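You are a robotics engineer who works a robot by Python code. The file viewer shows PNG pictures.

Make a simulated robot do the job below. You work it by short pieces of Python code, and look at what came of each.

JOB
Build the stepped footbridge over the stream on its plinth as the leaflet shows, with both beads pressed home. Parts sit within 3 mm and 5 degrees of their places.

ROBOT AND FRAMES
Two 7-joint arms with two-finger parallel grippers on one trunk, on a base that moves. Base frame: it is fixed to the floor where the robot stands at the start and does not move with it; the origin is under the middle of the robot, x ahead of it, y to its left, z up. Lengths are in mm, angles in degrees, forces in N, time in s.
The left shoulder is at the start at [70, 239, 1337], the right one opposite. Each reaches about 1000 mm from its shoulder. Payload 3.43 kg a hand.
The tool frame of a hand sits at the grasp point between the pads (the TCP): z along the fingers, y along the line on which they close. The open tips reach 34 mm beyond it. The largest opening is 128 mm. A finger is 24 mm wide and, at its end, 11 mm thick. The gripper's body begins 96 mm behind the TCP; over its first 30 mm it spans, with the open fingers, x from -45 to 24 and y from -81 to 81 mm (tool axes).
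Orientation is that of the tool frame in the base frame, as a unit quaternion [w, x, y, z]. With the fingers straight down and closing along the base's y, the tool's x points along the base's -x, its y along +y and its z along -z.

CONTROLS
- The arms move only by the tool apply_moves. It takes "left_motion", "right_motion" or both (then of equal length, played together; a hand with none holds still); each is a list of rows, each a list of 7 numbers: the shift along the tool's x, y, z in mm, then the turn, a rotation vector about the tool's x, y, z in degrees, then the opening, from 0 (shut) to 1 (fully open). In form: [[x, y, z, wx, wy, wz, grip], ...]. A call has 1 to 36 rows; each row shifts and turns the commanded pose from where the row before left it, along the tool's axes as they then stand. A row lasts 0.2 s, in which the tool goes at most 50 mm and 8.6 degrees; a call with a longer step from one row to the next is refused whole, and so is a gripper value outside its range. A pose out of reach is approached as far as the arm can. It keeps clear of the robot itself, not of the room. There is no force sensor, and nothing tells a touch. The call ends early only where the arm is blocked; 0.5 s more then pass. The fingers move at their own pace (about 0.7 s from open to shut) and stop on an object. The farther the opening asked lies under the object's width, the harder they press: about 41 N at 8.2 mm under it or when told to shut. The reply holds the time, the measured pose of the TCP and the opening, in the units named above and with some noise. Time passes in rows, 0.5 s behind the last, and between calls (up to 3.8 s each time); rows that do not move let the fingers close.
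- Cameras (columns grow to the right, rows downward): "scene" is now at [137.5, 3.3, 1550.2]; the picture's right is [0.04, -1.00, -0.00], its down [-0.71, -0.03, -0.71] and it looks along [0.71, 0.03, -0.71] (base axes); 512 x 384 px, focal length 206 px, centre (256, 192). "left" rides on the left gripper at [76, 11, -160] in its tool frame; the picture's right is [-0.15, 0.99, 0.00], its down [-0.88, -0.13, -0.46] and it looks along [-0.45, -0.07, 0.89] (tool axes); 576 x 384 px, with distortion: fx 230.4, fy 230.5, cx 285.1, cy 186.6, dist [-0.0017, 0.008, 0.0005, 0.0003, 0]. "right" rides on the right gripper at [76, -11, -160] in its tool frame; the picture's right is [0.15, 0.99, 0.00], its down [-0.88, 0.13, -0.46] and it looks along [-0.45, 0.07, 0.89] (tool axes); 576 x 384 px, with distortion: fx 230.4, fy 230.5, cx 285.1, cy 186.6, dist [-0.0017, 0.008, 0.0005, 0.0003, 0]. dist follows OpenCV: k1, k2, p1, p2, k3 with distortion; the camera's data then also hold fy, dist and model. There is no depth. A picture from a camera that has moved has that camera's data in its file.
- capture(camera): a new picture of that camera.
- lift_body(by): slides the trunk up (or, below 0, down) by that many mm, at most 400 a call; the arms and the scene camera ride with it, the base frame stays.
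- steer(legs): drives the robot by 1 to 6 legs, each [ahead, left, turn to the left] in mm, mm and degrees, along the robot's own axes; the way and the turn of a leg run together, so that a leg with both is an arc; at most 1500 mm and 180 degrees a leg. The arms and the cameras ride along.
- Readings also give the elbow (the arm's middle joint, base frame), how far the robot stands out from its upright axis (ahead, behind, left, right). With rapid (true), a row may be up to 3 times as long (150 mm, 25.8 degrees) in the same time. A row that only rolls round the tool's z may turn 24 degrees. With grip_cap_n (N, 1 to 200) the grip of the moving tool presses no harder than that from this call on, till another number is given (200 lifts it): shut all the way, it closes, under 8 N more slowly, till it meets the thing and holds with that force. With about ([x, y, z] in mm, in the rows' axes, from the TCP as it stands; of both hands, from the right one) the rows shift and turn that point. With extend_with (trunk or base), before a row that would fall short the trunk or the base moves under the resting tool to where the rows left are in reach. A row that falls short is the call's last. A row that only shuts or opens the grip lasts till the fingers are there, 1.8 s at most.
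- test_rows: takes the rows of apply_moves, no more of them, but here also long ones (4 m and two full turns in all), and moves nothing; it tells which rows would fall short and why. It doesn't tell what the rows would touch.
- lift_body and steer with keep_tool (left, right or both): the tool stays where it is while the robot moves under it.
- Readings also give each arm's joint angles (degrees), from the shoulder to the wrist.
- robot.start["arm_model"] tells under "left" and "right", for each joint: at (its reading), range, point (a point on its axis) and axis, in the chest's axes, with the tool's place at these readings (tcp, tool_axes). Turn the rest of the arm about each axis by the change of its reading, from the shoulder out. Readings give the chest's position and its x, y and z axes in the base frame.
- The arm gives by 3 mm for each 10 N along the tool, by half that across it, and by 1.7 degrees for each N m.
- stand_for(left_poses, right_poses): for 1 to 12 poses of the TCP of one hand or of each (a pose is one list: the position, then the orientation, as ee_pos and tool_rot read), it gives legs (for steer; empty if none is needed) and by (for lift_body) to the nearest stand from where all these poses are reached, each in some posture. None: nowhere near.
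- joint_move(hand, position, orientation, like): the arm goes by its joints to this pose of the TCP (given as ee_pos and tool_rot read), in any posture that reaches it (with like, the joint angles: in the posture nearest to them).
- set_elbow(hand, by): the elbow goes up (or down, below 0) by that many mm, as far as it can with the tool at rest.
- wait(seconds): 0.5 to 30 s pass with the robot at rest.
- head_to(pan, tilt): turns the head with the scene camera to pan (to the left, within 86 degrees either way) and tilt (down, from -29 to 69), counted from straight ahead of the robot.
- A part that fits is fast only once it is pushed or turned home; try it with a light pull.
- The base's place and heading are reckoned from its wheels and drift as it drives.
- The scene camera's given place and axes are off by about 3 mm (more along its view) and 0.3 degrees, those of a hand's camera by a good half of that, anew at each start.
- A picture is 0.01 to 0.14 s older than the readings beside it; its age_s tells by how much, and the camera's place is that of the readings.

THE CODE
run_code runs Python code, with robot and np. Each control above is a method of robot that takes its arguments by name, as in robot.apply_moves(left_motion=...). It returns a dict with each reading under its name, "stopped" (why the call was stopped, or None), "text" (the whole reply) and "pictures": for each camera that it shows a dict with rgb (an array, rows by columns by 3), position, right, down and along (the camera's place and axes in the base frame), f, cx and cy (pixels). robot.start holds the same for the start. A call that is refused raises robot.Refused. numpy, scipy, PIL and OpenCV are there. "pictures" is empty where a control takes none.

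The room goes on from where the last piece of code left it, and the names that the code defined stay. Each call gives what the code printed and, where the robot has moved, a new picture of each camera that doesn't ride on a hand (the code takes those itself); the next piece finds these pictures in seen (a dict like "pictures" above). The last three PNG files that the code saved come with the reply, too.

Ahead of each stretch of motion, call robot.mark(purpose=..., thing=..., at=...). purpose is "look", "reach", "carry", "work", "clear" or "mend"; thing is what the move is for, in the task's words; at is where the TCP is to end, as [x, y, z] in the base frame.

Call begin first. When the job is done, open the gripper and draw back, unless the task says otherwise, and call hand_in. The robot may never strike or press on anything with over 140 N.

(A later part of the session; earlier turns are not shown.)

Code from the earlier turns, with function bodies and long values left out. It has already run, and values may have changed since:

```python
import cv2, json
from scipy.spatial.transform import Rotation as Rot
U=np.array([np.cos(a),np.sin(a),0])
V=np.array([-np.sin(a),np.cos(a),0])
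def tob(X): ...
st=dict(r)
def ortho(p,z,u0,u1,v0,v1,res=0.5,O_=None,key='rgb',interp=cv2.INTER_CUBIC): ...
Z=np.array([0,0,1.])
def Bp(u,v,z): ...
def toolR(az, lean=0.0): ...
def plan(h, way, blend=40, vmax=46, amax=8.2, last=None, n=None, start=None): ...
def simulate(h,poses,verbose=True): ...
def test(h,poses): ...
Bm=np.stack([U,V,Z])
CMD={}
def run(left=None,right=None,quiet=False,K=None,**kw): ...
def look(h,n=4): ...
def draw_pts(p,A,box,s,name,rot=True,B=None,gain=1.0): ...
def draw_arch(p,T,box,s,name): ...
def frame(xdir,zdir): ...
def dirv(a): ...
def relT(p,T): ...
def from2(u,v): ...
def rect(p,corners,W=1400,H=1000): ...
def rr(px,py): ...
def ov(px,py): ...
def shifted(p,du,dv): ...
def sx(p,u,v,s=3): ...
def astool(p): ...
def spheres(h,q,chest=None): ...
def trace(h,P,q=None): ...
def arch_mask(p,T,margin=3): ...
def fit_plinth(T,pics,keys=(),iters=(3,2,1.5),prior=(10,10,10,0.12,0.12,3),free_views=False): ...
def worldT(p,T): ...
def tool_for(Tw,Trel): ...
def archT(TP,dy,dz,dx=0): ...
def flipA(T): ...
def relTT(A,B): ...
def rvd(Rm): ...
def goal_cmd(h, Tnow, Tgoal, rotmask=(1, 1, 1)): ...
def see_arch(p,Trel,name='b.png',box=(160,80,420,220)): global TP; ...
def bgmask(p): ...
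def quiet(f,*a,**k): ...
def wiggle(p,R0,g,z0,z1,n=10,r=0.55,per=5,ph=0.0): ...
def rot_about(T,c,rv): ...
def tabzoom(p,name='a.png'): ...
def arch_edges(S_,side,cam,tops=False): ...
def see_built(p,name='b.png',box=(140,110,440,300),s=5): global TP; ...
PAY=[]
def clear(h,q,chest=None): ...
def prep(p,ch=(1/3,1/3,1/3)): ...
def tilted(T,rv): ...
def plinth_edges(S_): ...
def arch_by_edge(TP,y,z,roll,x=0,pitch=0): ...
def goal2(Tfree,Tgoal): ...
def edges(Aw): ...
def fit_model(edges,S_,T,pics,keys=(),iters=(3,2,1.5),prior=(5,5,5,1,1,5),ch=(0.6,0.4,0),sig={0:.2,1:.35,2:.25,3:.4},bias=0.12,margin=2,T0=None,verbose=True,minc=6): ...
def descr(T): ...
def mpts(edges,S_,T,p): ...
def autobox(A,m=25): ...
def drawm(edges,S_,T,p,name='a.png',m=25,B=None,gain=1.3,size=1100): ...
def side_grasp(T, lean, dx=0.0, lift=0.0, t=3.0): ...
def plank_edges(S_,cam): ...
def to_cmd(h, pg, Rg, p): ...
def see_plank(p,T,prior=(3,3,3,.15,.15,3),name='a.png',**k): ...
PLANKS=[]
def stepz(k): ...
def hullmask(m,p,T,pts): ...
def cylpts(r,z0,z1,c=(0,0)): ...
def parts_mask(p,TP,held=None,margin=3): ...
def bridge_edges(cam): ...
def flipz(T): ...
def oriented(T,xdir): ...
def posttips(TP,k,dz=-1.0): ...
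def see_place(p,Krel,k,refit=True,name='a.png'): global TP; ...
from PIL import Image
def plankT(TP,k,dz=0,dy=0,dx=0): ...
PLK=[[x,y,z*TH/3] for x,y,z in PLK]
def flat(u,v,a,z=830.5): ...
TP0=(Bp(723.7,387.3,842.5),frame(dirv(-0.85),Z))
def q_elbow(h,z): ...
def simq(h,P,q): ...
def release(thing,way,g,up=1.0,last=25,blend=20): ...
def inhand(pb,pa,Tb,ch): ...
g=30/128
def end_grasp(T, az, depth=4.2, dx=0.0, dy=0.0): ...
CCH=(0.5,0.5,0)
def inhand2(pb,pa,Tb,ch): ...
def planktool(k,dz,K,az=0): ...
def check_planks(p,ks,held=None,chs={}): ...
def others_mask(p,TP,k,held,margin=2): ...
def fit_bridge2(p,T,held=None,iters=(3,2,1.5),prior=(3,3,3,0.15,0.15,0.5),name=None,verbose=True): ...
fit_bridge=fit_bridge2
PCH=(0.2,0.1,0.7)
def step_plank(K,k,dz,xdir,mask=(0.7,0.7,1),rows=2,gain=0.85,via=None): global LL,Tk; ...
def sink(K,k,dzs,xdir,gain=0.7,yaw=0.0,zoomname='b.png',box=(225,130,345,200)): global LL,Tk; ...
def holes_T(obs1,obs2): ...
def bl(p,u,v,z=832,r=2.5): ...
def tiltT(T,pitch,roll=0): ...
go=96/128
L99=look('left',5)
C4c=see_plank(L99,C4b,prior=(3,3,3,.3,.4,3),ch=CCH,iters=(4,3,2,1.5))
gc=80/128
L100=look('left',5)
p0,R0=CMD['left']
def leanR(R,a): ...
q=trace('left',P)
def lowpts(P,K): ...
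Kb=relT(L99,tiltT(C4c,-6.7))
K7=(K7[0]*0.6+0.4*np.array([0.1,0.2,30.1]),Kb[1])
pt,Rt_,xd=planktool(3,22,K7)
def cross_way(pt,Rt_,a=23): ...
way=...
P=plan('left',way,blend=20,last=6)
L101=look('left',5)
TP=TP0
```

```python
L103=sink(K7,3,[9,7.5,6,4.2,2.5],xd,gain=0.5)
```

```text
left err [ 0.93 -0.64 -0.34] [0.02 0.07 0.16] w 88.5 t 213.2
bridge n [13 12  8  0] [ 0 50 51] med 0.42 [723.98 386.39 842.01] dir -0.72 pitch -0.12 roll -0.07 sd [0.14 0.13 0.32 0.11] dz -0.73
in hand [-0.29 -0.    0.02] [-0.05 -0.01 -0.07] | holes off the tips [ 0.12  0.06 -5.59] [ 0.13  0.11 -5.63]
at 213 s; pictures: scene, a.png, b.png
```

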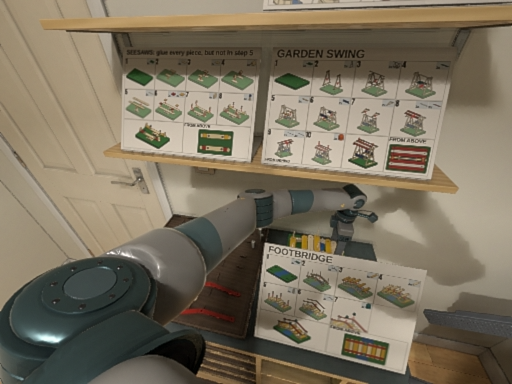

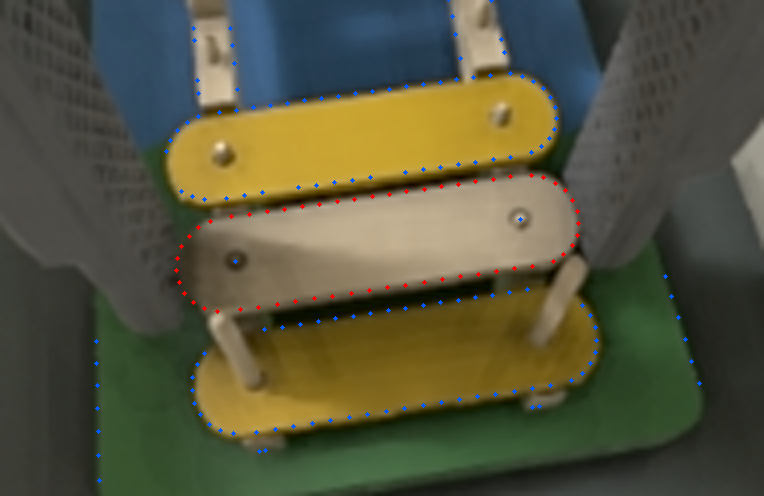

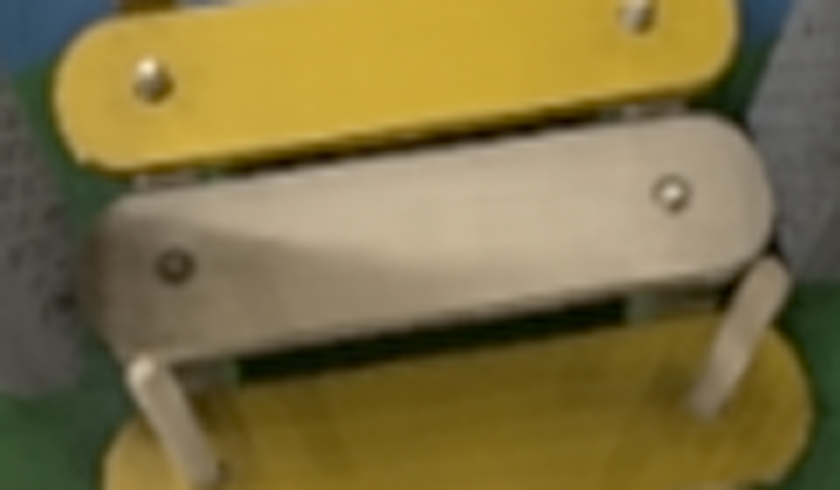

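```python
p0,R0=CMD['left']
run(left=[(p0-1.9*Z,R0,gc)],quiet=True,K=0)
p0,R0=CMD['left']; go=99/128
P=release('second cream plank',[(p0+34*Z,R0,go),(Bp(770,387,942),R0,go)],go,up=0,blend=10)
run(left=P,quiet=True)
PLANKS.append(3); PAY[:]=[]
L104=look('left',4)
TP=fit_bridge(L104,TP)
Tq=see_plank(L104,plankT(TP,3),ch=PCH,prior=(1,1,3,1,1,2))
print(relTT(plankT(TP,3),Tq)[0])
C2=flat(271.3,99.6,9.3)
pg,Rg=end_grasp(C2,90); print(tob(pg))
ph=pg+48*Z; go=98/128; R0=CMD['left'][1]
P=plan('left',[(Bp(610,385,943),R0,go),(Bp(470,315,932),toolR(12,2),go),(Bp(330,190,922),toolR(65,1),go),(ph,Rg,go)],blend=40)
q=trace('left',P); simq('left',[(pg,Rg,g)],q); test('left',P)
```

```text
left err [ 0.67 -1.76  1.69] [-0.04 -0.06  0.18] w 88.5 t 214.1
left 4 rows; end q [  67.   26.  -71.   68. -111.   91.  -22.] elbow [ 466.  239. 1192.] {'shelf': (11, 'elbow', 3), 'leaf': (39, 'elbow', 0), 'wall': (30, 'body', 3), 'glue': (66, 'body', 0), 'bench': (126, 'body', 0), 'pay-leaf': (120, 'load', 0)}
left err [-1.38 -0.28  0.05] [-0.04 -0.02  0.16] w 98.6 t 216.1
bridge n [58  7  8  0] [ 0 49 56  0 50] med 0.42 [724.04 386.99 842.55] dir -0.75 pitch 0.09 roll -0.14 sd [0.05 0.06 0.22 0.04] dz -0.18
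fit n [74] med 0.51 sd [0.14 0.1  0.44 1.29 0.88 0.22]
[795.56 385.61 867.01] dir 89.39 pitch -0.10 roll 0.97 | in tool [26.98 -0.38 75.03] tip below top -40.37
[-0.2  0.4 -0.3]
[271.3  99.6 860.3]
0 [751. 387. 942.] [  67.   29.  -71.   71. -111.   91.  -22.]  [ 445.  240. 1191.] {'shelf': (11, 'elbow'), 'wall': (29, 'body')}
1 [714. 386. 942.] [  65.   34.  -70.   76. -110.   91.  -22.]  [ 408.  241. 1191.] {'shelf': (11, 'elbow'), 'wall': (30, 'body')}
2 [670. 386. 943.] [  64.   39.  -70.   82. -110.   90.  -22.]  [ 364.  238. 1192.] {'shelf': (11, 'elbow'), 'wall': (30, 'body')}
3 [626. 383. 943.] [  62.   45.  -69.   86. -109.   90.  -23.]  [ 322.  232. 1195.] {'shelf': (13, 'elbow'), 'wall': (33, 'body')}
4 [583. 371. 941.] [  60.   51.  -68.   92. -108.   88.  -20.]  [ 278.  220. 1199.] {'shelf': (18, 'elbow'), 'wall': (46, 'body')}
5 [543. 352. 938.] [  57.   57.  -67.   99. -108.   86.  -16.]  [ 235.  203. 1205.] {'shelf': (18, 'fore')}
6 [504. 332. 935.] [  54.   63.  -67.  104. -107.   83.  -12.]  [ 193.  184. 1215.] {'shelf': (18, 'fore'), 'leaf': (54, 'finger')}
7 [466. 310. 932.] [  51.   69.  -67.  110. -107.   80.   -6.]  [ 156.  162. 1230.] {'shelf': (21, 'fore'), 'leaf': (57, 'finger')}
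8 [442. 290. 930.] [  48.   73.  -67.  114. -108.   77.    3.]  [ 133.  146. 1242.] {'shelf': (27, 'fore')}
9 [421. 271. 929.] [  46.   76.  -67.  117. -108.   75.   12.]  [ 115.  132. 1254.] {'shelf': (35, 'fore')}
10 [400. 253. 927.] [  44.   80.  -68.  120. -109.   73.   20.]  [  98.  118. 1269.] {'shelf': (44, 'fore')}
11 [379. 234. 926.] [  42.   83.  -68.  123. -110.   70.   29.]  [  83.  103. 1285.] {'shelf': (56, 'fore')}
12 [358. 215. 924.] [  40.   87.  -70.  126. -111.   66.   37.]  [  70.   89. 1302.] {}
13 [338. 197. 922.] [  38.   90.  -72.  128. -113.   63.   45.]  [  59.   75. 1320.] {}
14 [321. 177. 920.] [  37.   93.  -74.  130. -115.   60.   54.]  [  51.   64. 1336.] {}
15 [308. 156. 917.] [  35.   96.  -76.  132. -117.   57.   64.]  [  46.   54. 1349.] {}
16 [294. 135. 914.] [  34.   98.  -79.  134. -120.   54.   73.]  [  41.   45. 1362.] {}
17 [282. 117. 911.] [  34.  100.  -82.  135. -123.   52.   81.]  [  38.   37. 1372.] {}
18 [275. 106. 909.] [  33.  101.  -84.  136. -125.   50.   86.]  [  36.   32. 1378.] {}
19 [271. 100. 908.] [  33.  101.  -85.  137. -126.   49.   89.]  [  35.   30. 1381.] {}
[  31.   96.  -89.  132. -133.   47.   93.] [  43.   50. 1346.] {'shelf': (153, 'fore', 0), 'leaf': (185, 'body', 0), 'wall': (285, 'cam', 0), 'glue': (553, 'body', 0), 'bench': (89, 'body', 0)}
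every row is in reach
at 216 s; pictures: scene, a.png
```

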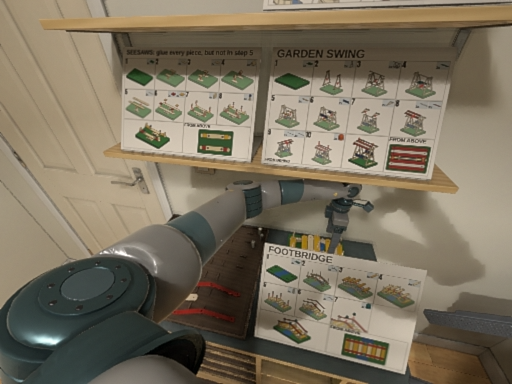

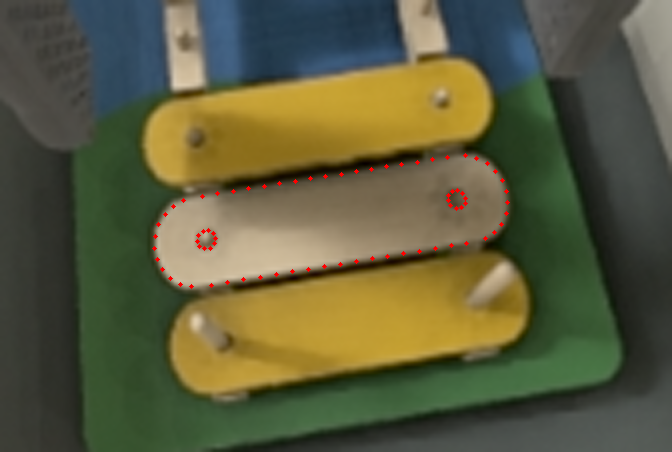

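```python
P=plan('left',[(Bp(700,387,938),leanR(R0,6),go),(Bp(610,385,942),leanR(R0,6),go),(Bp(470,312,930),toolR(12,3),go),(Bp(330,190,922),toolR(65,1),go),(ph,Rg,go)],blend=40)
simulate('left',P)
robot.mark(purpose='reach',thing='third cream plank',at=list(map(float,pg)))
run(left=P+[P[-1]])
L105=look('left',5)
C2=see_plank(L105,C2,prior=(6,6,3,.15,.15,5),ch=CCH,iters=(6,3,2,1.5))
Image.fromarray(L105['rgb']).resize((1152,768),Image.LANCZOS).save('b.png')
```

```text
left 20 rows; end q [  32.  101.  -85.  136. -126.   49.   89.] elbow [  35.   30. 1383.] {'shelf': (13, 'elbow', 0), 'leaf': (52, 'finger', 6), 'wall': (29, 'body', 0), 'glue': (117, 'finger', 0), 'bench': (137, 'body', 19)}
left err [-0.12  1.59  1.91] [-0.14  0.15  0.04] w 98.6 t 221.4
left tcp [271.2 100.6 909.4] tips [271.2 100.5 875.4] w 98.6 q [  30.  101.  -82.  136. -126.   49.   90.] elbow [  38.   32. 1383.] {'shelf': (156, 'fore'), 'leaf': (190, 'body'), 'wall': (285, 'cam'), 'glue': (554, 'body'), 'bench': (137, 'body')}
fit n [76] med 0.27 sd [0.07 0.14 0.38 0.15 0.15 0.12]
[271.01 102.06 830.43] dir 9.24 pitch 0.01 roll 0.01 | in tool [ 1.03  0.22 79.78] tip below top -45.76
at 221 s; pictures: scene, a.png, b.png
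```

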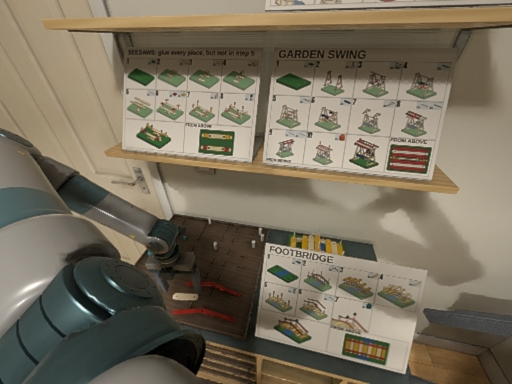

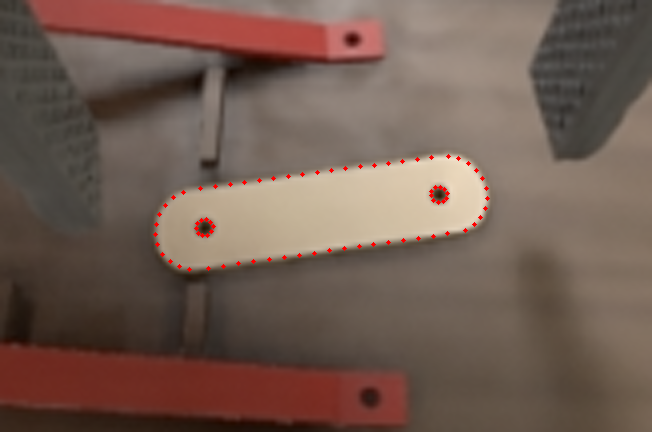

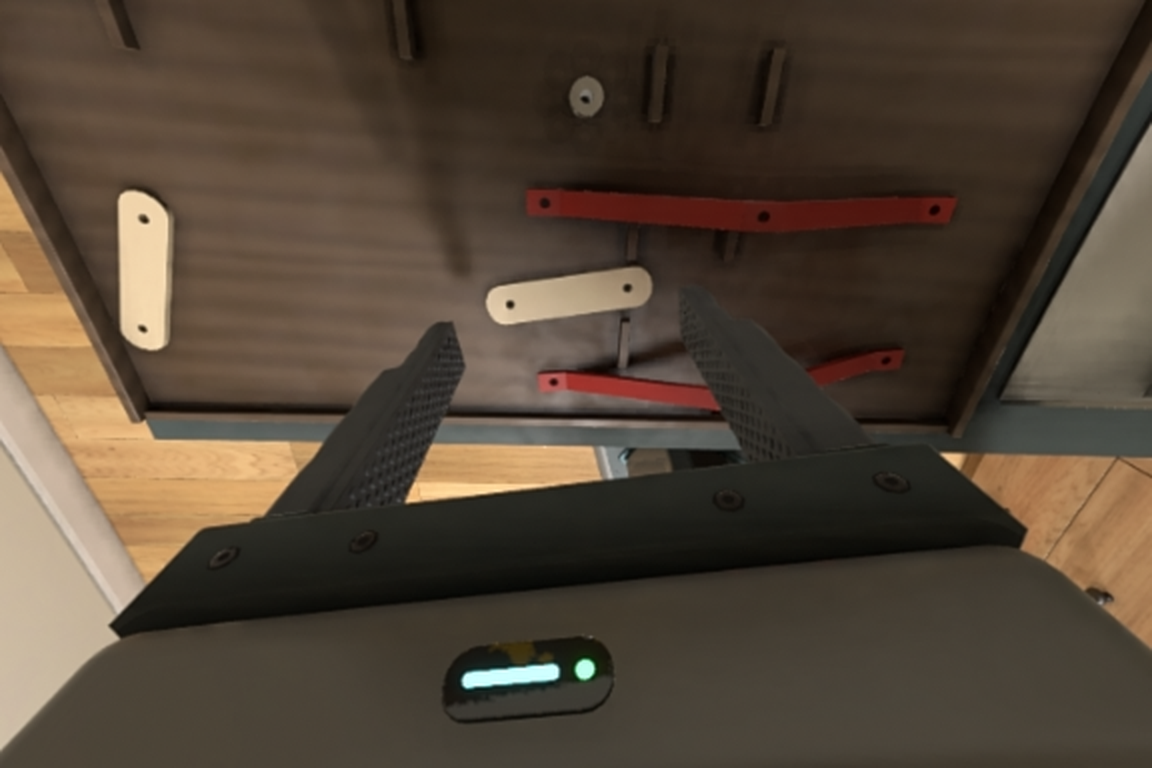

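```python
C1=see_plank(L105,flat(44,108,67),prior=(6,6,1,.15,.15,5),ch=CCH,iters=(6,3,2,1.5),name='b.png')
pg,Rg=end_grasp(C2,90,depth=4.3)
pc,Rc=to_cmd('left',pg,Rg,L105); go=97/128
P=plan('left',[(pc+25*Z,Rc,go),(pc,Rc,go)],last=4,blend=5)
run(left=P+[P[-1]],quiet=True,K=0)
L106=look('left',5)
C2=see_plank(L106,C2,prior=(3,3,3,.15,.15,3),ch=CCH,iters=(4,3,2,1.5))
```

```text
fit n [76] med 0.29 sd [0.33 0.41 0.52 0.15 0.14 0.15]
[ 47.08 109.07 831.37] dir 67.33 pitch 0.01 roll 0.04 | in tool [  44.28 -219.61   79.43] tip below top -44.94
left err [0.4  0.19 0.72] [-0.26  0.14  0.1 ] w 97.7 t 222.7
fit n [74] med 0.33 sd [0.07 0.13 0.29 0.15 0.15 0.12]
[270.26 101.49 830.09] dir 9.27 pitch -0.01 roll 0.01 | in tool [ 0.18 -1.14 29.99] tip below top 4.05
at 223 s; pictures: scene, b.png, a.png
```

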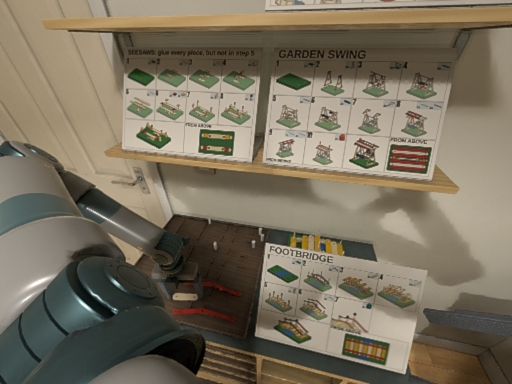

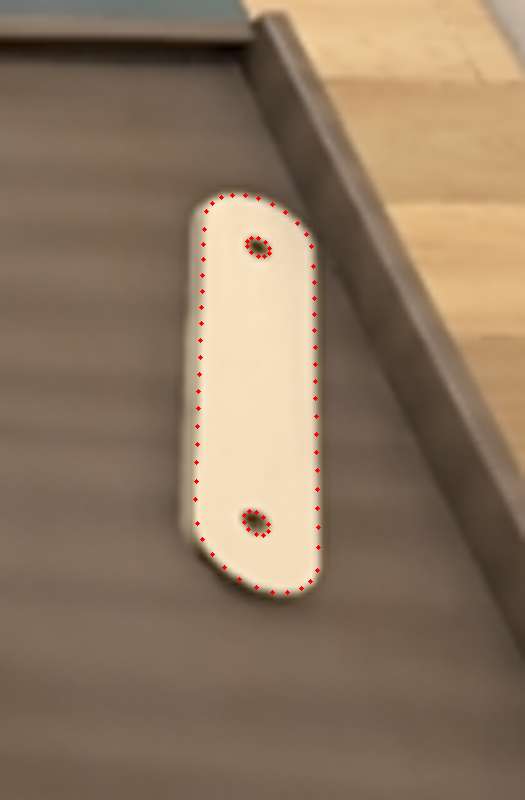

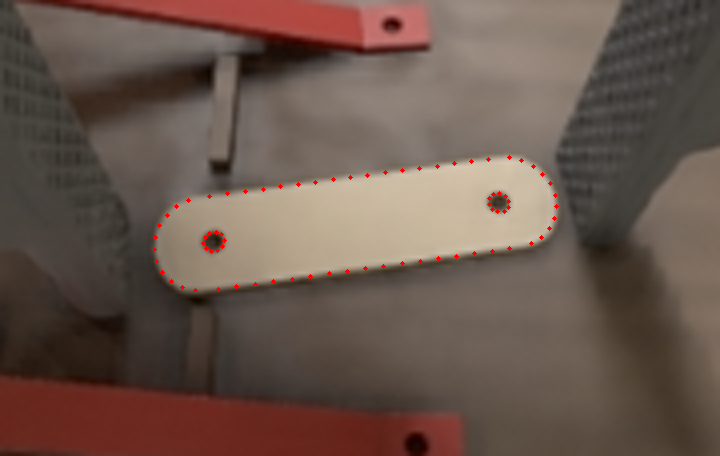

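```python
p0,R0=CMD['left']; gc=80/128
pc=p0-0.3*Z-0.8*R0[:,1]
run(left=[(pc,R0,go),(pc,R0,gc)],quiet=True,K=0,grip_cap_n=20)
L107=look('left',5)
K8=inhand2(L106,L107,C2,CCH)
assert 87<st['left_width']<90
pt,Rt_,xd=planktool(1,23,K8); print(tob(pt))
p0,R0=CMD['left']
Rl=leanR(Rt_,23)
way=[(p0+60*Z,R0,None),(Bp(340,190,928),toolR(62,2),None),(Bp(470,308,932),toolR(10,5),None),(Bp(575,376,955),leanR(Rt_,15),None),(Bp(655,388,983),Rl,None),(Bp(742,387,983),Rl,None),(pt+24*Z+2*U,leanR(Rt_,6),None),(pt+2*U,Rt_,None)]
P=plan('left',way,blend=16,last=6); q,w=simulate('left',P); lowpts(P,K8)
```

```text
left err [-0.16  0.48  1.29] [-0.31  0.04  0.1 ] w 88.4 t 223.8
fit n [64] med 0.37 sd [0.11 0.2  0.47 0.45 0.3  0.17]
K [ 0.2  0.2 29.4] moved [ 0.   1.3 -0.6] [-0.   0.1  0. ]
[747.7 386.8 935.6]
left 25 rows; end q [  67.   29.  -73.   70. -111.   89.  -21.] elbow [ 445.  239. 1195.] {'shelf': (5, 'elbow', 21), 'leaf': (57, 'finger', 12), 'wall': (30, 'body', 17), 'glue': (110, 'cam', 24), 'bench': (106, 'body', 0), 'pay-leaf': (75, 'load', 12)}
(226, 315, 844) (227, 316, 881) (242, 332, 887) (257, 347, 889) (274, 360, 890) (290, 374, 892) (310, 390, 894) (333, 407, 894) (356, 424, 895) (380, 441, 895) (404, 457, 896) (429, 473, 896) (456, 490, 897) (497, 527, 905) (538, 563, 912) (579, 603, 922) (623, 647, 936) (668, 691, 947) (713, 736, 947) (742, 766, 942) (742, 765, 931) (741, 764, 922) (740, 763, 912) (739, 762, 905) (738, 761, 902)
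at 224 s; pictures: scene, c.png
```

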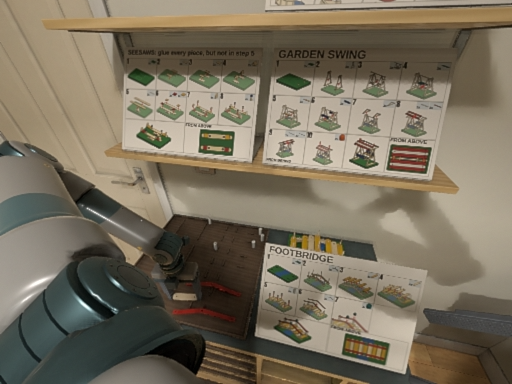

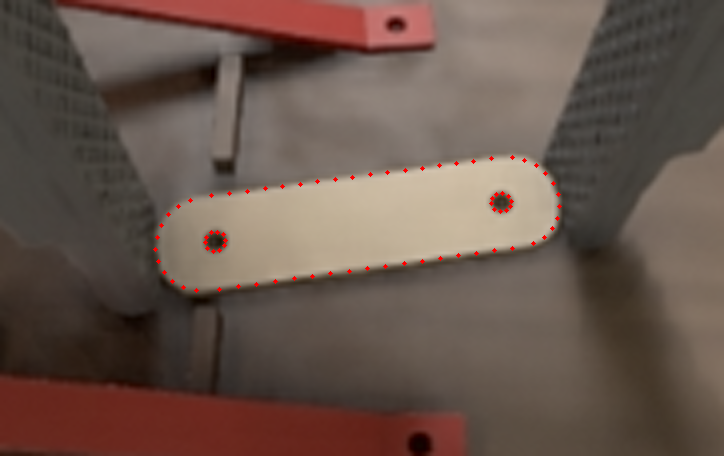

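```python
c=Bp(742,387,982)
Pa=plan('left',way[:5]+[(c,Rl,None)],blend=20,last=20)
Pb=plan('left',[(pt+18*Z-6*U,leanR(Rt_,17),None),(pt+2*U-2*Z,Rt_,None)],blend=16,last=8,start=(c,Rl))
P=Pa+Pb; q,w=simulate('left',P); lowpts(P[14:],K8)
assert min(v[0] for v in w.values())>=9
robot.mark(purpose='carry',thing='third cream plank',at=list(map(float,pt-23*Z)))
run(left=P+[P[-1]])
L108=look('left',5)
TP=TP0
Tk=see_place(L108,K8,1)
```

```text
left 26 rows; end q [  67.   28.  -73.   70. -111.   88.  -21.] elbow [ 445.  239. 1193.] {'shelf': (10, 'wrist', 17), 'leaf': (55, 'finger', 12), 'wall': (30, 'body', 17), 'glue': (108, 'cam', 25), 'bench': (107, 'body', 0), 'pay-leaf': (74, 'load', 12)}
(554, 578, 916) (598, 621, 928) (643, 666, 943) (689, 712, 947) (723, 746, 947) (743, 766, 946) (741, 764, 931) (739, 763, 914) (739, 762, 907) (738, 762, 903) (738, 761, 901) (738, 761, 900) left err [-0.12 -0.09  1.76] [-0.02 -0.24 -0.08] w 88.4 t 229.6
left tcp [749.6 386.7 934.6] tips [749.5 386.8 900.6] w 88.4 q [  66.   29.  -71.   72. -112.   90.  -21.] elbow [ 443.  238. 1185.] {'shelf': (17, 'elbow'), 'leaf': (82, 'elbow'), 'wall': (35, 'body'), 'glue': (109, 'cam'), 'bench': (162, 'body'), 'pay-leaf': (123, 'load')}
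bridge n [59  2  0  0] [ 0 47 56 32 26] med 0.36 [724.22 388.29 843.61] dir -0.88 pitch 0.22 roll -0.24 sd [0.04 0.06 0.2  0.04] dz -0.42
in hand [ 0.49  0.1  -0.74] [-0.01 -0.03 -0.04] | holes off the tips [ 2.22 -1.43 14.16] [ 2.24 -1.38 14.4 ]
at 230 s; pictures: scene, a.png
```

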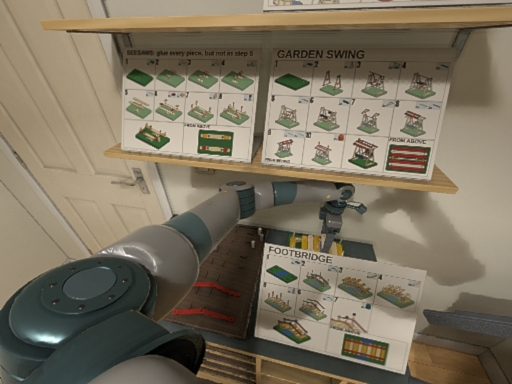

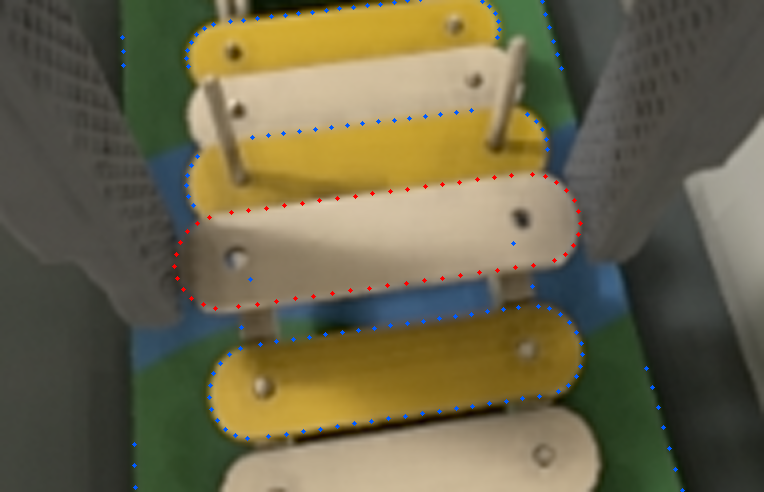

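```python
_see=see_place
def see_place(p,K,k,refit=False,name='a.png'): return _see(p,K,k,refit=refit,name=name)
Tk=see_place(L108,K8,1)
L109=step_plank(K8,1,9.3,xd,via=7)
```

```text
bridge n [59  2  0  0] [ 0 47 56 32 26] med 0.36 [724.22 388.29 843.62] dir -0.88 pitch 0.22 roll -0.25 sd [0.04 0.06 0.2  0.03] dz -0.42
in hand [-0.  0. -0.] [ 0. -0.  0.] | holes off the tips [ 1.7  -1.33 13.42] [ 1.77 -1.28 13.67]
left err [ 0.32 -0.5   1.06] [ 0.17 -0.12 -0.1 ] w 88.4 t 230.5
bridge n [55  0  0  0] [ 0 50 56  7 29] med 0.37 [724.88 387.86 843.13] dir -0.83 pitch 0.20 roll -0.21 sd [0.04 0.07 0.22 0.04] dz -0.34
in hand [ 0. -0.  0.] [ 0. -0. -0.] | holes off the tips [-0.09 -0.15  2.03] [ 0.04 -0.1   2.26]
at 230 s; pictures: scene, a.png
```

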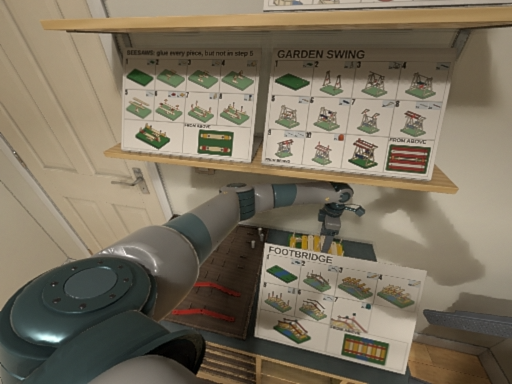

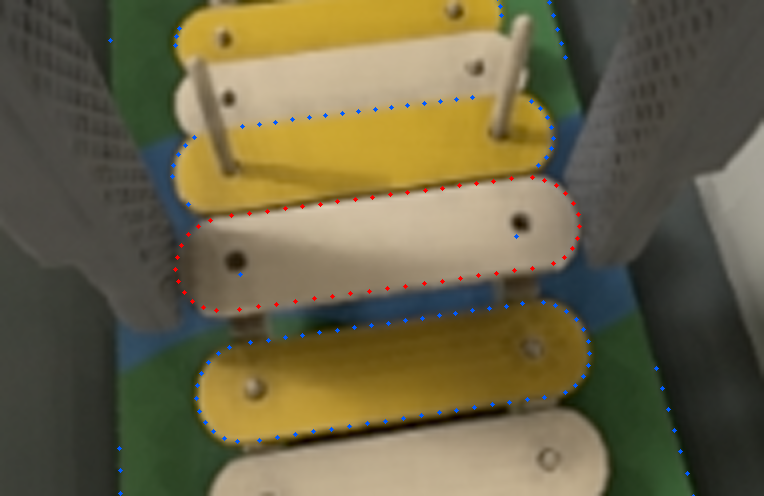

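```python
L110=sink(K8,1,[8.7,7.3,5.8,4,2.2],xd,gain=0.3)
```

```text
left err [-1.14 -0.05  0.31] [ 0.13 -0.17 -0.12] w 88.4 t 231.8
bridge n [52  0  0  1] [ 0 48 56  3 48] med 0.34 [723.87 388.32 842.16] dir -0.80 pitch 0.14 roll -0.02 sd [0.04 0.07 0.24 0.04] dz -0.13
in hand [-0.  0.  0.] [-0.  0.  0.] | holes off the tips [-0.6  -0.02 -5.54] [-0.41  0.03 -5.57]
at 232 s; pictures: scene, a.png, b.png
```

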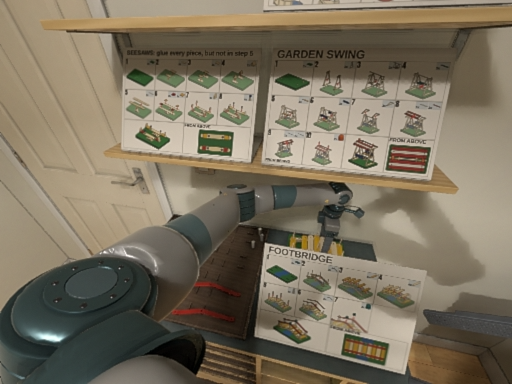

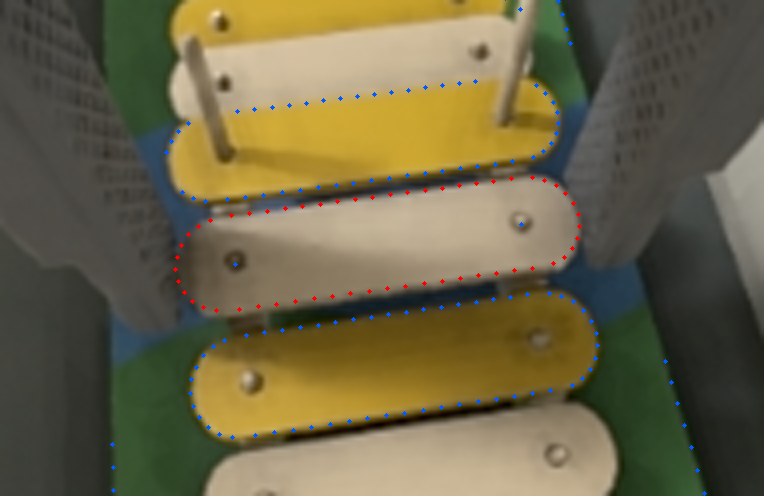

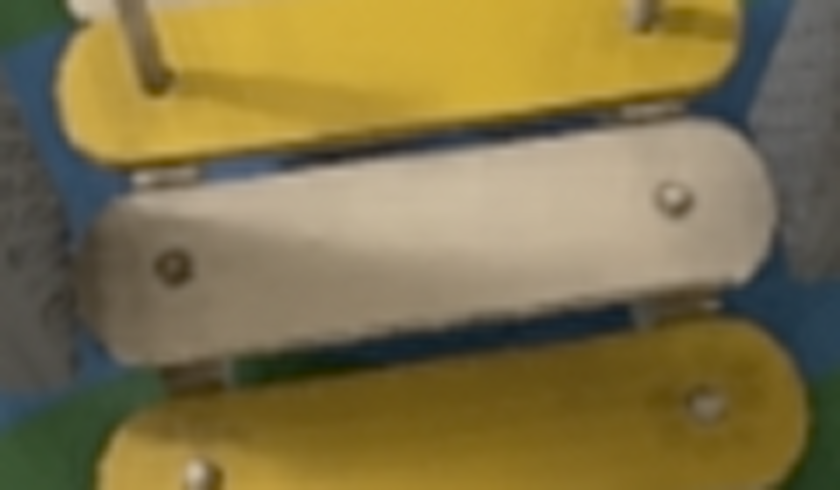

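```python
p0,R0=CMD['left']
run(left=[(p0-2.0*Z+0.2*U,R0,gc)],quiet=True,K=0)
p0,R0=CMD['left']; go=99/128
P=release('third cream plank',[(p0+20*Z,R0,go),(Bp(715,387,938),leanR(R0,6),go)],go,up=0,blend=8)
run(left=P,quiet=True)
PLANKS.append(1); PAY[:]=[]
L111=look('left',4)
TP=fit_bridge(L111,TP)
Tq=see_plank(L111,plankT(TP,1),ch=PCH,prior=(1,1,3,1,1,2))
print(relTT(plankT(TP,1),Tq)[0])
C1=flat(46,108,67.3)
pg,Rg=end_grasp(C1,0); print(tob(pg))
ph=pg+48*Z; go=98/128; R0=CMD['left'][1]
P=plan('left',[(Bp(610,385,942),R0,go),(Bp(470,312,930),toolR(-3,5),go),(Bp(300,215,922),toolR(-10,3),go),(ph+40*U+15*V+5*Z,Rg,go),(ph,Rg,go)],blend=40)
q=trace('left',P); simq('left',[(pg,Rg,g)],q); test('left',P)
```

```text
left err [ 0.73 -0.79  0.87] [ 0.14 -0.15 -0.06] w 88.4 t 232.3
left 4 rows; end q [  63.   36.  -68.   79. -110.   86.  -22.] elbow [ 386.  235. 1182.] {'shelf': (19, 'elbow', 2), 'leaf': (73, 'elbow', 0), 'wall': (33, 'body', 0), 'glue': (91, 'cam', 0), 'bench': (142, 'body', 0), 'pay-leaf': (122, 'load', 0)}
left err [-0.51 -0.15  0.95] [ 0.01 -0.04 -0.03] w 98.9 t 234.2
bridge n [66  0  4  0] [30 30 50 35 49] med 0.43 [724.91 387.56 842.59] dir -0.76 pitch 0.20 roll -0.37 sd [0.06 0.06 0.18 0.03] dz -0.93
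fit n [71] med 0.63 sd [0.13 0.05 0.37 0.9  0.8  0.12]
[749.37 386.87 883.26] dir 89.10 pitch -0.33 roll -0.03 | in tool [29.02 -0.57 58.96] tip below top -20.66
[-0.4 -0.6 -0.1]
[ 46.  108.  860.3]
0 [695. 387. 939.] [  62.   39.  -68.   81. -109.   85.  -22.]  [ 367.  233. 1183.] {'shelf': (21, 'elbow'), 'wall': (34, 'body')}
1 [657. 386. 940.] [  61.   43.  -67.   85. -108.   85.  -23.]  [ 331.  228. 1186.] {'shelf': (21, 'elbow'), 'wall': (35, 'body')}
2 [612. 381. 941.] [  59.   49.  -66.   90. -107.   84.  -24.]  [ 288.  219. 1192.] {'shelf': (24, 'elbow'), 'wall': (40, 'body')}
3 [569. 364. 938.] [  57.   55.  -66.   96. -106.   83.  -24.]  [ 246.  205. 1199.] {'shelf': (22, 'fore'), 'wall': (56, 'body')}
4 [528. 342. 935.] [  54.   61.  -66.  102. -106.   81.  -24.]  [ 206.  187. 1209.] {'shelf': (21, 'fore'), 'leaf': (56, 'finger')}
5 [488. 321. 932.] [  51.   67.  -66.  107. -105.   78.  -25.]  [ 168.  167. 1223.] {'shelf': (22, 'fore'), 'leaf': (56, 'finger')}
6 [448. 299. 929.] [  48.   73.  -67.  111. -105.   74.  -26.]  [ 134.  145. 1242.] {'shelf': (25, 'fore')}
7 [408. 276. 927.] [  46.   79.  -68.  115. -105.   70.  -29.]  [ 105.  122. 1265.] {'shelf': (33, 'fore')}
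8 [368. 254. 925.] [  43.   85.  -70.  118. -105.   66.  -32.]  [  79.   98. 1292.] {'shelf': (44, 'fore')}
9 [328. 231. 923.] [  41.   90.  -72.  121. -105.   60.  -35.]  [  59.   74. 1321.] {'shelf': (58, 'fore')}
10 [287. 210. 921.] [  39.   96.  -75.  122. -105.   55.  -40.]  [  45.   51. 1351.] {}
11 [245. 191. 920.] [  37.  101.  -79.  122. -105.   49.  -46.]  [  36.   30. 1379.] {}
12 [203. 173. 918.] [  35.  105.  -83.  121. -104.   43.  -53.]  [  30.   11. 1404.] {}
13 [161. 155. 916.] [  33.  109.  -87.  119. -102.   37.  -61.]  [  28.   -4. 1426.] {}
14 [118. 137. 915.] [ 32. 111. -91. 117. -99.  31. -70.]  [  27.  -16. 1442.] {}
15 [ 81. 122. 912.] [ 32. 113. -96. 114. -94.  27. -80.]  [  27.  -25. 1452.] {}
16 [ 59. 113. 910.] [ 32. 114. -99. 112. -90.  24. -86.]  [  26.  -30. 1454.] {}
17 [ 46. 108. 908.] [  33.  114. -101.  110.  -87.   23.  -91.]  [  24.  -34. 1454.] {}
[  32.  108. -104.  106.  -91.   19.  -85.] [  25.   -7. 1417.] {'shelf': (172, 'fore', 0), 'leaf': (395, 'cam', 0), 'wall': (305, 'body', 0), 'glue': (721, 'upper', 0), 'bench': (88, 'body', 0)}
every row is in reach
at 234 s; pictures: scene, a.png
```

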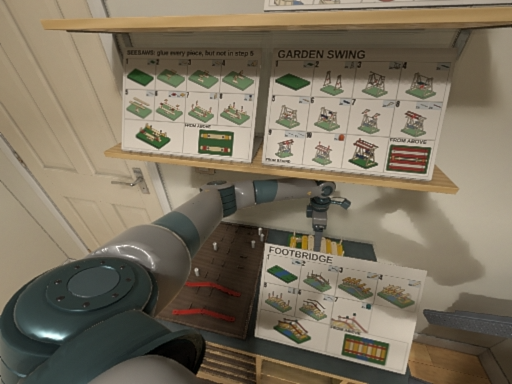

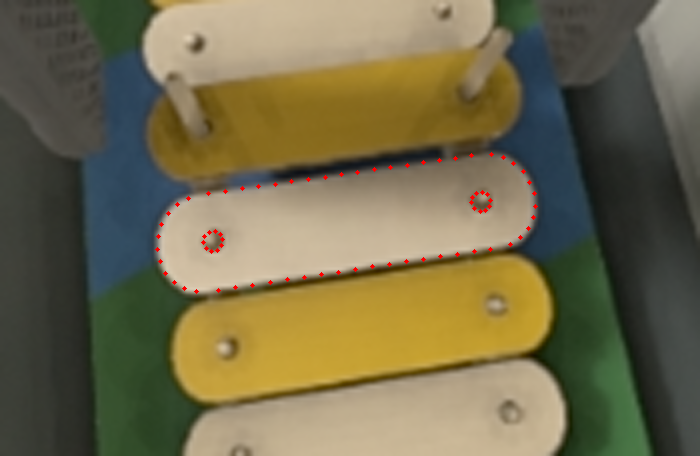

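```python
robot.mark(purpose='reach',thing='fourth cream plank',at=list(map(float,pg)))
run(left=P+[P[-1]])
L112=look('left',5)
C1=see_plank(L112,C1,prior=(6,6,3,.15,.15,5),ch=CCH,iters=(6,3,2,1.5))
Image.fromarray(L112['rgb']).resize((1152,768),Image.LANCZOS).save('b.png')
def grid(im,u0,v1,res,step=10):
    im=np.ascontiguousarray(im)
    for u in range(int(np.ceil(u0/step))*step,int(u0+im.shape[1]*res),step):
        x=int(round((u-u0)/res)); cv2.line(im,(x,0),(x,8),(0,255,255),1); cv2.putText(im,str(u),(x-8,20),0,0.35,(0,255,255),1)
    for v in range(int(np.ceil((v1-im.shape[0]*res)/step))*step,int(v1),step):
        y=int(round((v1-v)/res)); cv2.line(im,(0,y),(8,y),(0,255,255),1); cv2.putText(im,str(v),(10,y+4),0,0.35,(0,255,255),1)
    return im
im=ortho(L112,tob(C1[0])[2]-4.8,-20,100,20,180,0.2); im=grid((255*(im/255.)**(1/1.3)).astype(np.uint8),-20,180,0.2)
pg,Rg=end_grasp(C1,0,depth=4.3)
for s in(-1,1):
    pts=np.array([tob(pg+Rg@np.array([x,s*y,34]))[:2] for x,y in((-12,48),(12,48),(12,59),(-12,59))])
    cv2.polylines(im,[np.round(np.column_stack([(pts[:,0]+20)/0.2,(180-pts[:,1])/0.2])).astype(np.int32)],True,(255,0,0),1)
Image.fromarray(im).save('c.png')
```

```text
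left err [ 0.12 -2.13  2.46] [-0.05 -0.16  0.12] w 98.9 t 238.3
left tcp [ 46.1 106.7 909.8] tips [ 46.1 106.7 875.8] w 98.9 q [ 30. 114. -99. 111. -86.  22. -90.] elbow [  29.  -25. 1459.] {'shelf': (163, 'fore'), 'leaf': (402, 'cam'), 'wall': (306, 'body'), 'glue': (731, 'upper'), 'bench': (137, 'body')}
fit n [76] med 0.36 sd [0.07 0.14 0.38 0.16 0.15 0.13]
[ 44.91 107.74 830.92] dir 67.31 pitch -0.01 roll 0.04 | in tool [-2.07 -1.24 79.83] tip below top -45.8
at 238 s; pictures: scene, a.png, b.png, c.png
```

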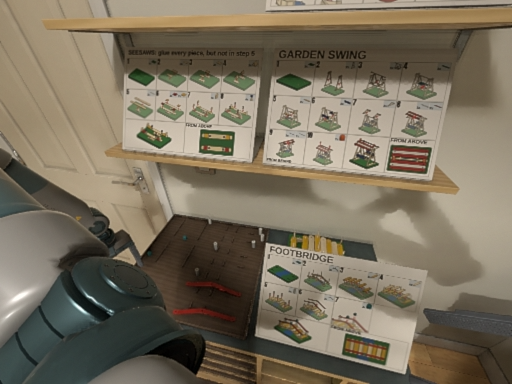

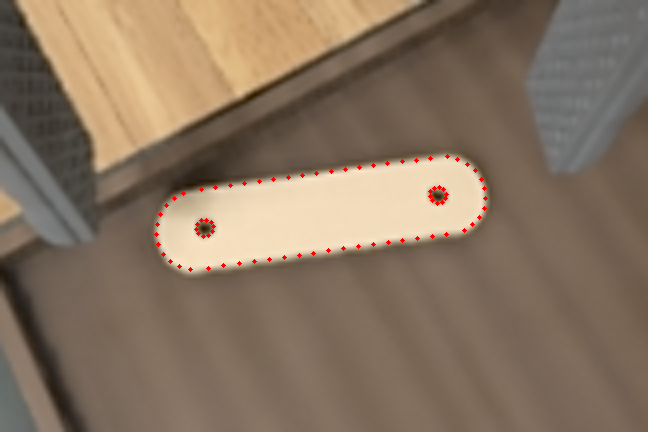

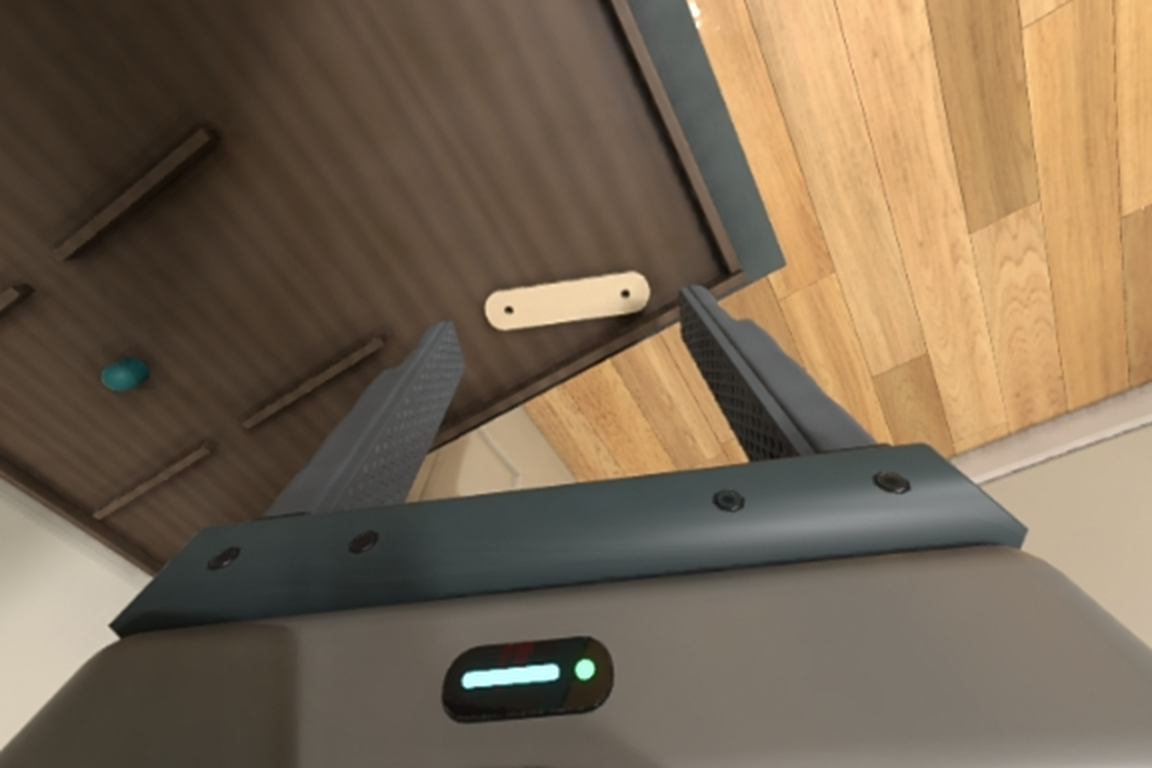

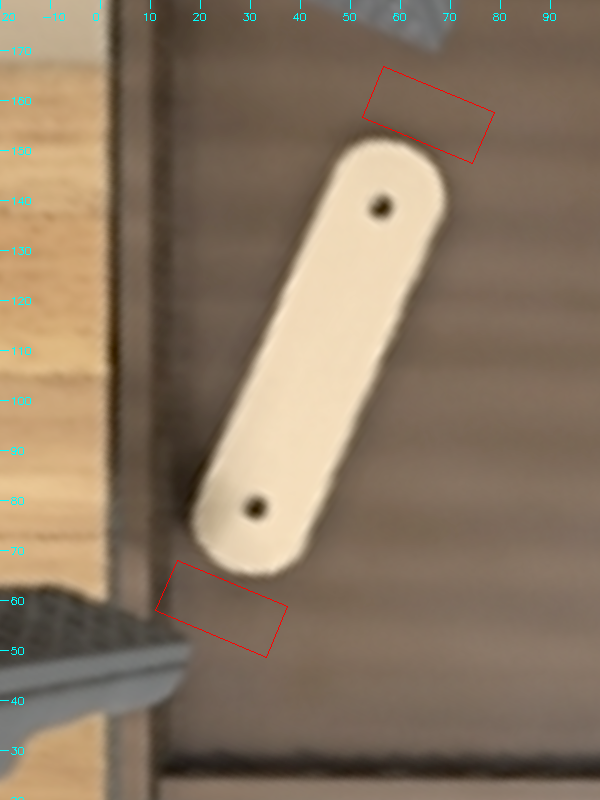

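```python
pg,Rg=end_grasp(C1,0,depth=4.3,dx=5.4)
pc,Rc=to_cmd('left',pg,Rg,L112); go=94.5/128
P=plan('left',[(pc+17*Z,Rc,go)],last=6,blend=5)
run(left=P+[P[-1]],quiet=True,K=0)
L113=look('left',5)
C1=see_plank(L113,C1,prior=(3,3,3,.15,.15,3),ch=CCH,iters=(4,3,2,1.5))
pg,Rg=end_grasp(C1,0,depth=4.3,dx=5.4)
print(tob(pg)-tob(L113['tcp']))
im=ortho(L113,tob(C1[0])[2]-4.8,-20,100,20,180,0.2); im=grid((255*(im/255.)**(1/1.3)).astype(np.uint8),-20,180,0.2)
for s in(-1,1):
    pts=np.array([tob(pg+Rg@np.array([x,s*y,34]))[:2] for x,y in((-12,47.3),(12,47.3),(12,58.3),(-12,58.3))])
    cv2.polylines(im,[np.round(np.column_stack([(pts[:,0]+20)/0.2,(180-pts[:,1])/0.2])).astype(np.int32)],True,(255,0,0),1)
Image.fromarray(im).save('c.png')
```

```text
left err [-0.3  -0.42  0.55] [-0.16  0.11  0.13] w 94.1 t 239.8
fit n [76] med 0.51 sd [0.08 0.15 0.34 0.17 0.15 0.13]
[ 45.84 107.28 830.75] dir 67.29 pitch -0.01 roll 0.10 | in tool [-3.78  0.16 46.44] tip below top -12.42
[  1.3  -0.9 -16.7]
at 240 s; pictures: scene, a.png, c.png
```

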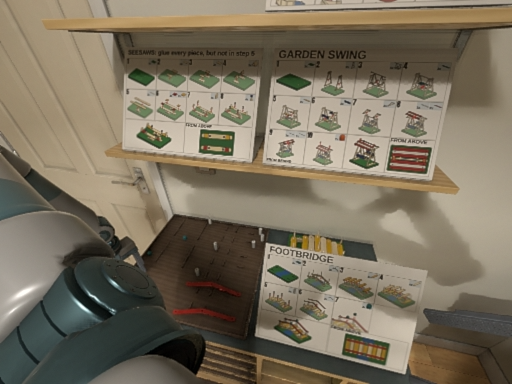

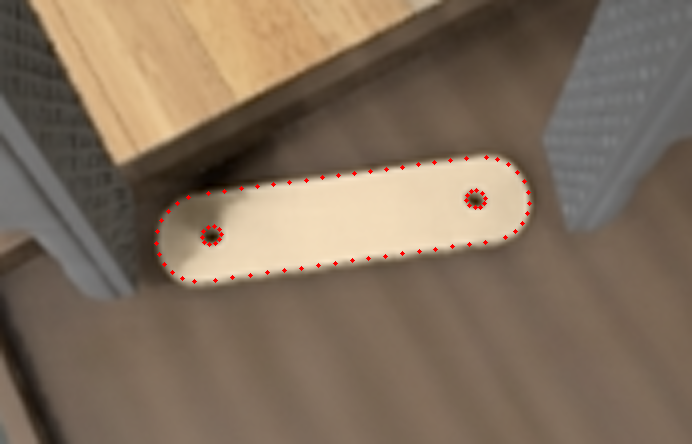

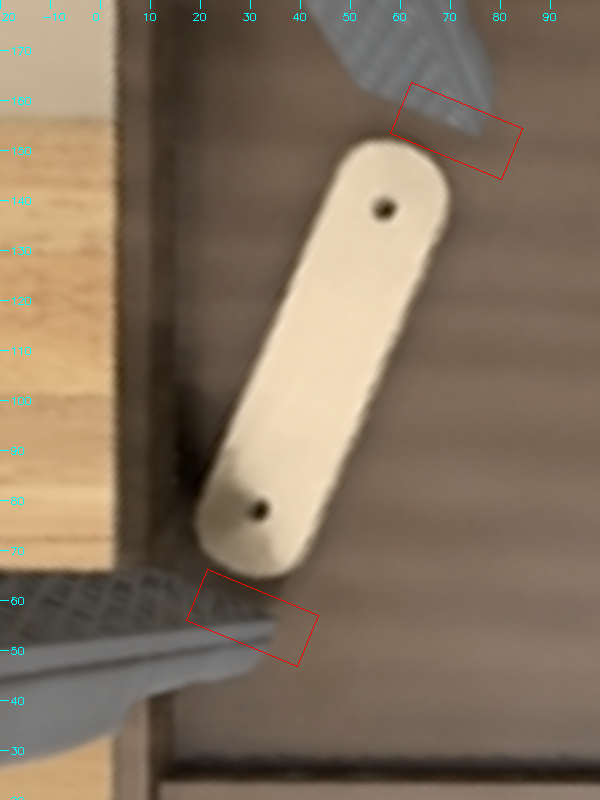

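```python
pc,Rc=to_cmd('left',pg,Rg,L113)
P=[(pc+z*Z,Rc,go) for z in(15.5,11,6,2,0,0)]
run(left=P,quiet=True,K=0)
L114=look('left',5)
C1=see_plank(L114,C1,prior=(3,3,3,.15,.15,3),ch=CCH,iters=(4,3,2,1.5))
```

```text
left err [-1.47  0.16  0.83] [-0.34  0.27  0.21] w 94.1 t 241.2
fit n [73] med 0.5 sd [0.07 0.15 0.32 0.17 0.15 0.13]
[ 45.08 107.25 831.24] dir 67.26 pitch -0.02 roll 0.18 | in tool [-4.74  0.28 29.5 ] tip below top 4.5
at 241 s; pictures: scene, a.png
```

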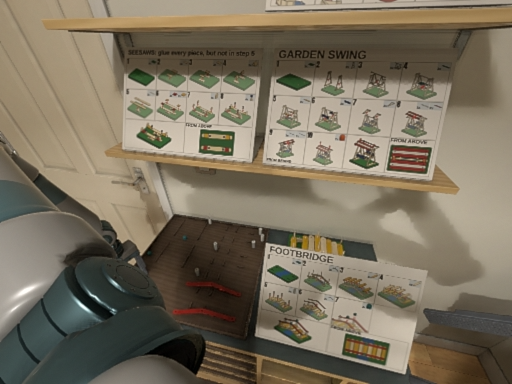

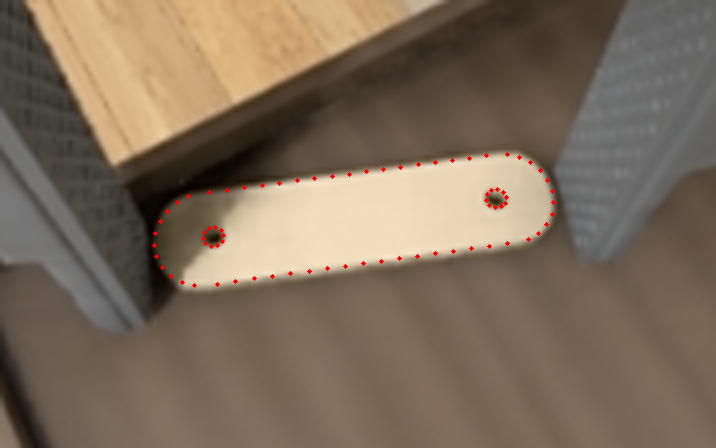

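```python
p0,R0=CMD['left']; gc=80/128
run(left=[(p0,R0,gc)],quiet=True,K=0,grip_cap_n=20)
L115=look('left',5)
K9=inhand2(L114,L115,C1,CCH)
assert 87<st['left_width']<90
pt,Rt_,xd=planktool(-3,22,K9); print(tob(pt))
p0,R0=CMD['left']
c=pt+2*U+(949-tob(pt)[2])*Z
Pa=plan('left',[(p0+12*Z+3*U,R0,None),(p0+50*Z+25*U+8*V,R0,None),(Bp(280,205,922),toolR(-10,4),None),(Bp(470,310,932),leanR(Rt_,6),None),(Bp(585,380,948),leanR(Rt_,6),None),(c-3*U,leanR(Rt_,6),None)],blend=20,last=20)
Pb=plan('left',[(pt+1*U,Rt_,None)],blend=16,last=8,start=Pa[-1][:2])
P=Pa+Pb; q,w=simulate('left',P); lowpts(P,K9)
assert min(v[0] for v in w.values())>=9
robot.mark(purpose='carry',thing='fourth cream plank',at=list(map(float,pt-22*Z)))
run(left=P+[P[-1]])
L116=look('left',5)
TP=TP0
Tk=see_place(L116,K9,-3)
```

```text
left err [-1.47  0.13  0.01] [-0.16  0.3  -0.14] w 88.7 t 242.0
fit n [64] med 0.43 sd [0.13 0.24 0.58 0.82 0.31 0.17]
K [-4.5  0.2 29. ] moved [ 0.2 -0.  -0.5] [-0.1 -1.  -0. ]
[655.7 388.4 918.2]
left 20 rows; end q [  63.   41.  -72.   81. -109.   85.  -23.] elbow [ 349.  233. 1188.] {'shelf': (11, 'elbow', 16), 'leaf': (63, 'finger', 11), 'wall': (30, 'body', 16), 'glue': (157, 'cam', 19), 'bench': (104, 'body', 0), 'pay-leaf': (83, 'load', 11)}
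(30, 78, 844) (52, 100, 873) (94, 139, 879) (137, 179, 881) (181, 220, 883) (224, 260, 885) (266, 300, 888) (308, 339, 890) (349, 378, 892) (390, 417, 894) (431, 456, 896) (471, 494, 899) (510, 533, 904) (548, 571, 909) (589, 613, 913) (623, 646, 914) (642, 666, 914) (642, 665, 900) (641, 664, 890) (641, 664, 885) left err [ 1.56 -0.56 -2.93] [ 0.22  0.18 -0.01] w 88.7 t 246.5
left tcp [657.7 388.  916.5] tips [658.2 388.  882.5] w 88.7 q [  62.   41.  -71.   82. -111.   86.  -22.] elbow [ 350.  232. 1183.] {'shelf': (21, 'elbow'), 'leaf': (104, 'finger'), 'wall': (32, 'body'), 'glue': (154, 'cam'), 'bench': (145, 'body'), 'pay-leaf': (124, 'load')}
bridge n [16  0  0 11] [21  0 16 34 53] med 0.55 [724.3  387.79 841.01] dir -0.80 pitch 0.23 roll 0.04 sd [0.11 0.08 0.24 0.05] dz -0.42
in hand [ 0. -0.  0.] [ 0. -0. -0.] | holes off the tips [ 2.   -0.83 12.75] [ 2.06 -0.78 12.95]
at 247 s; pictures: scene, c.png, a.png
```

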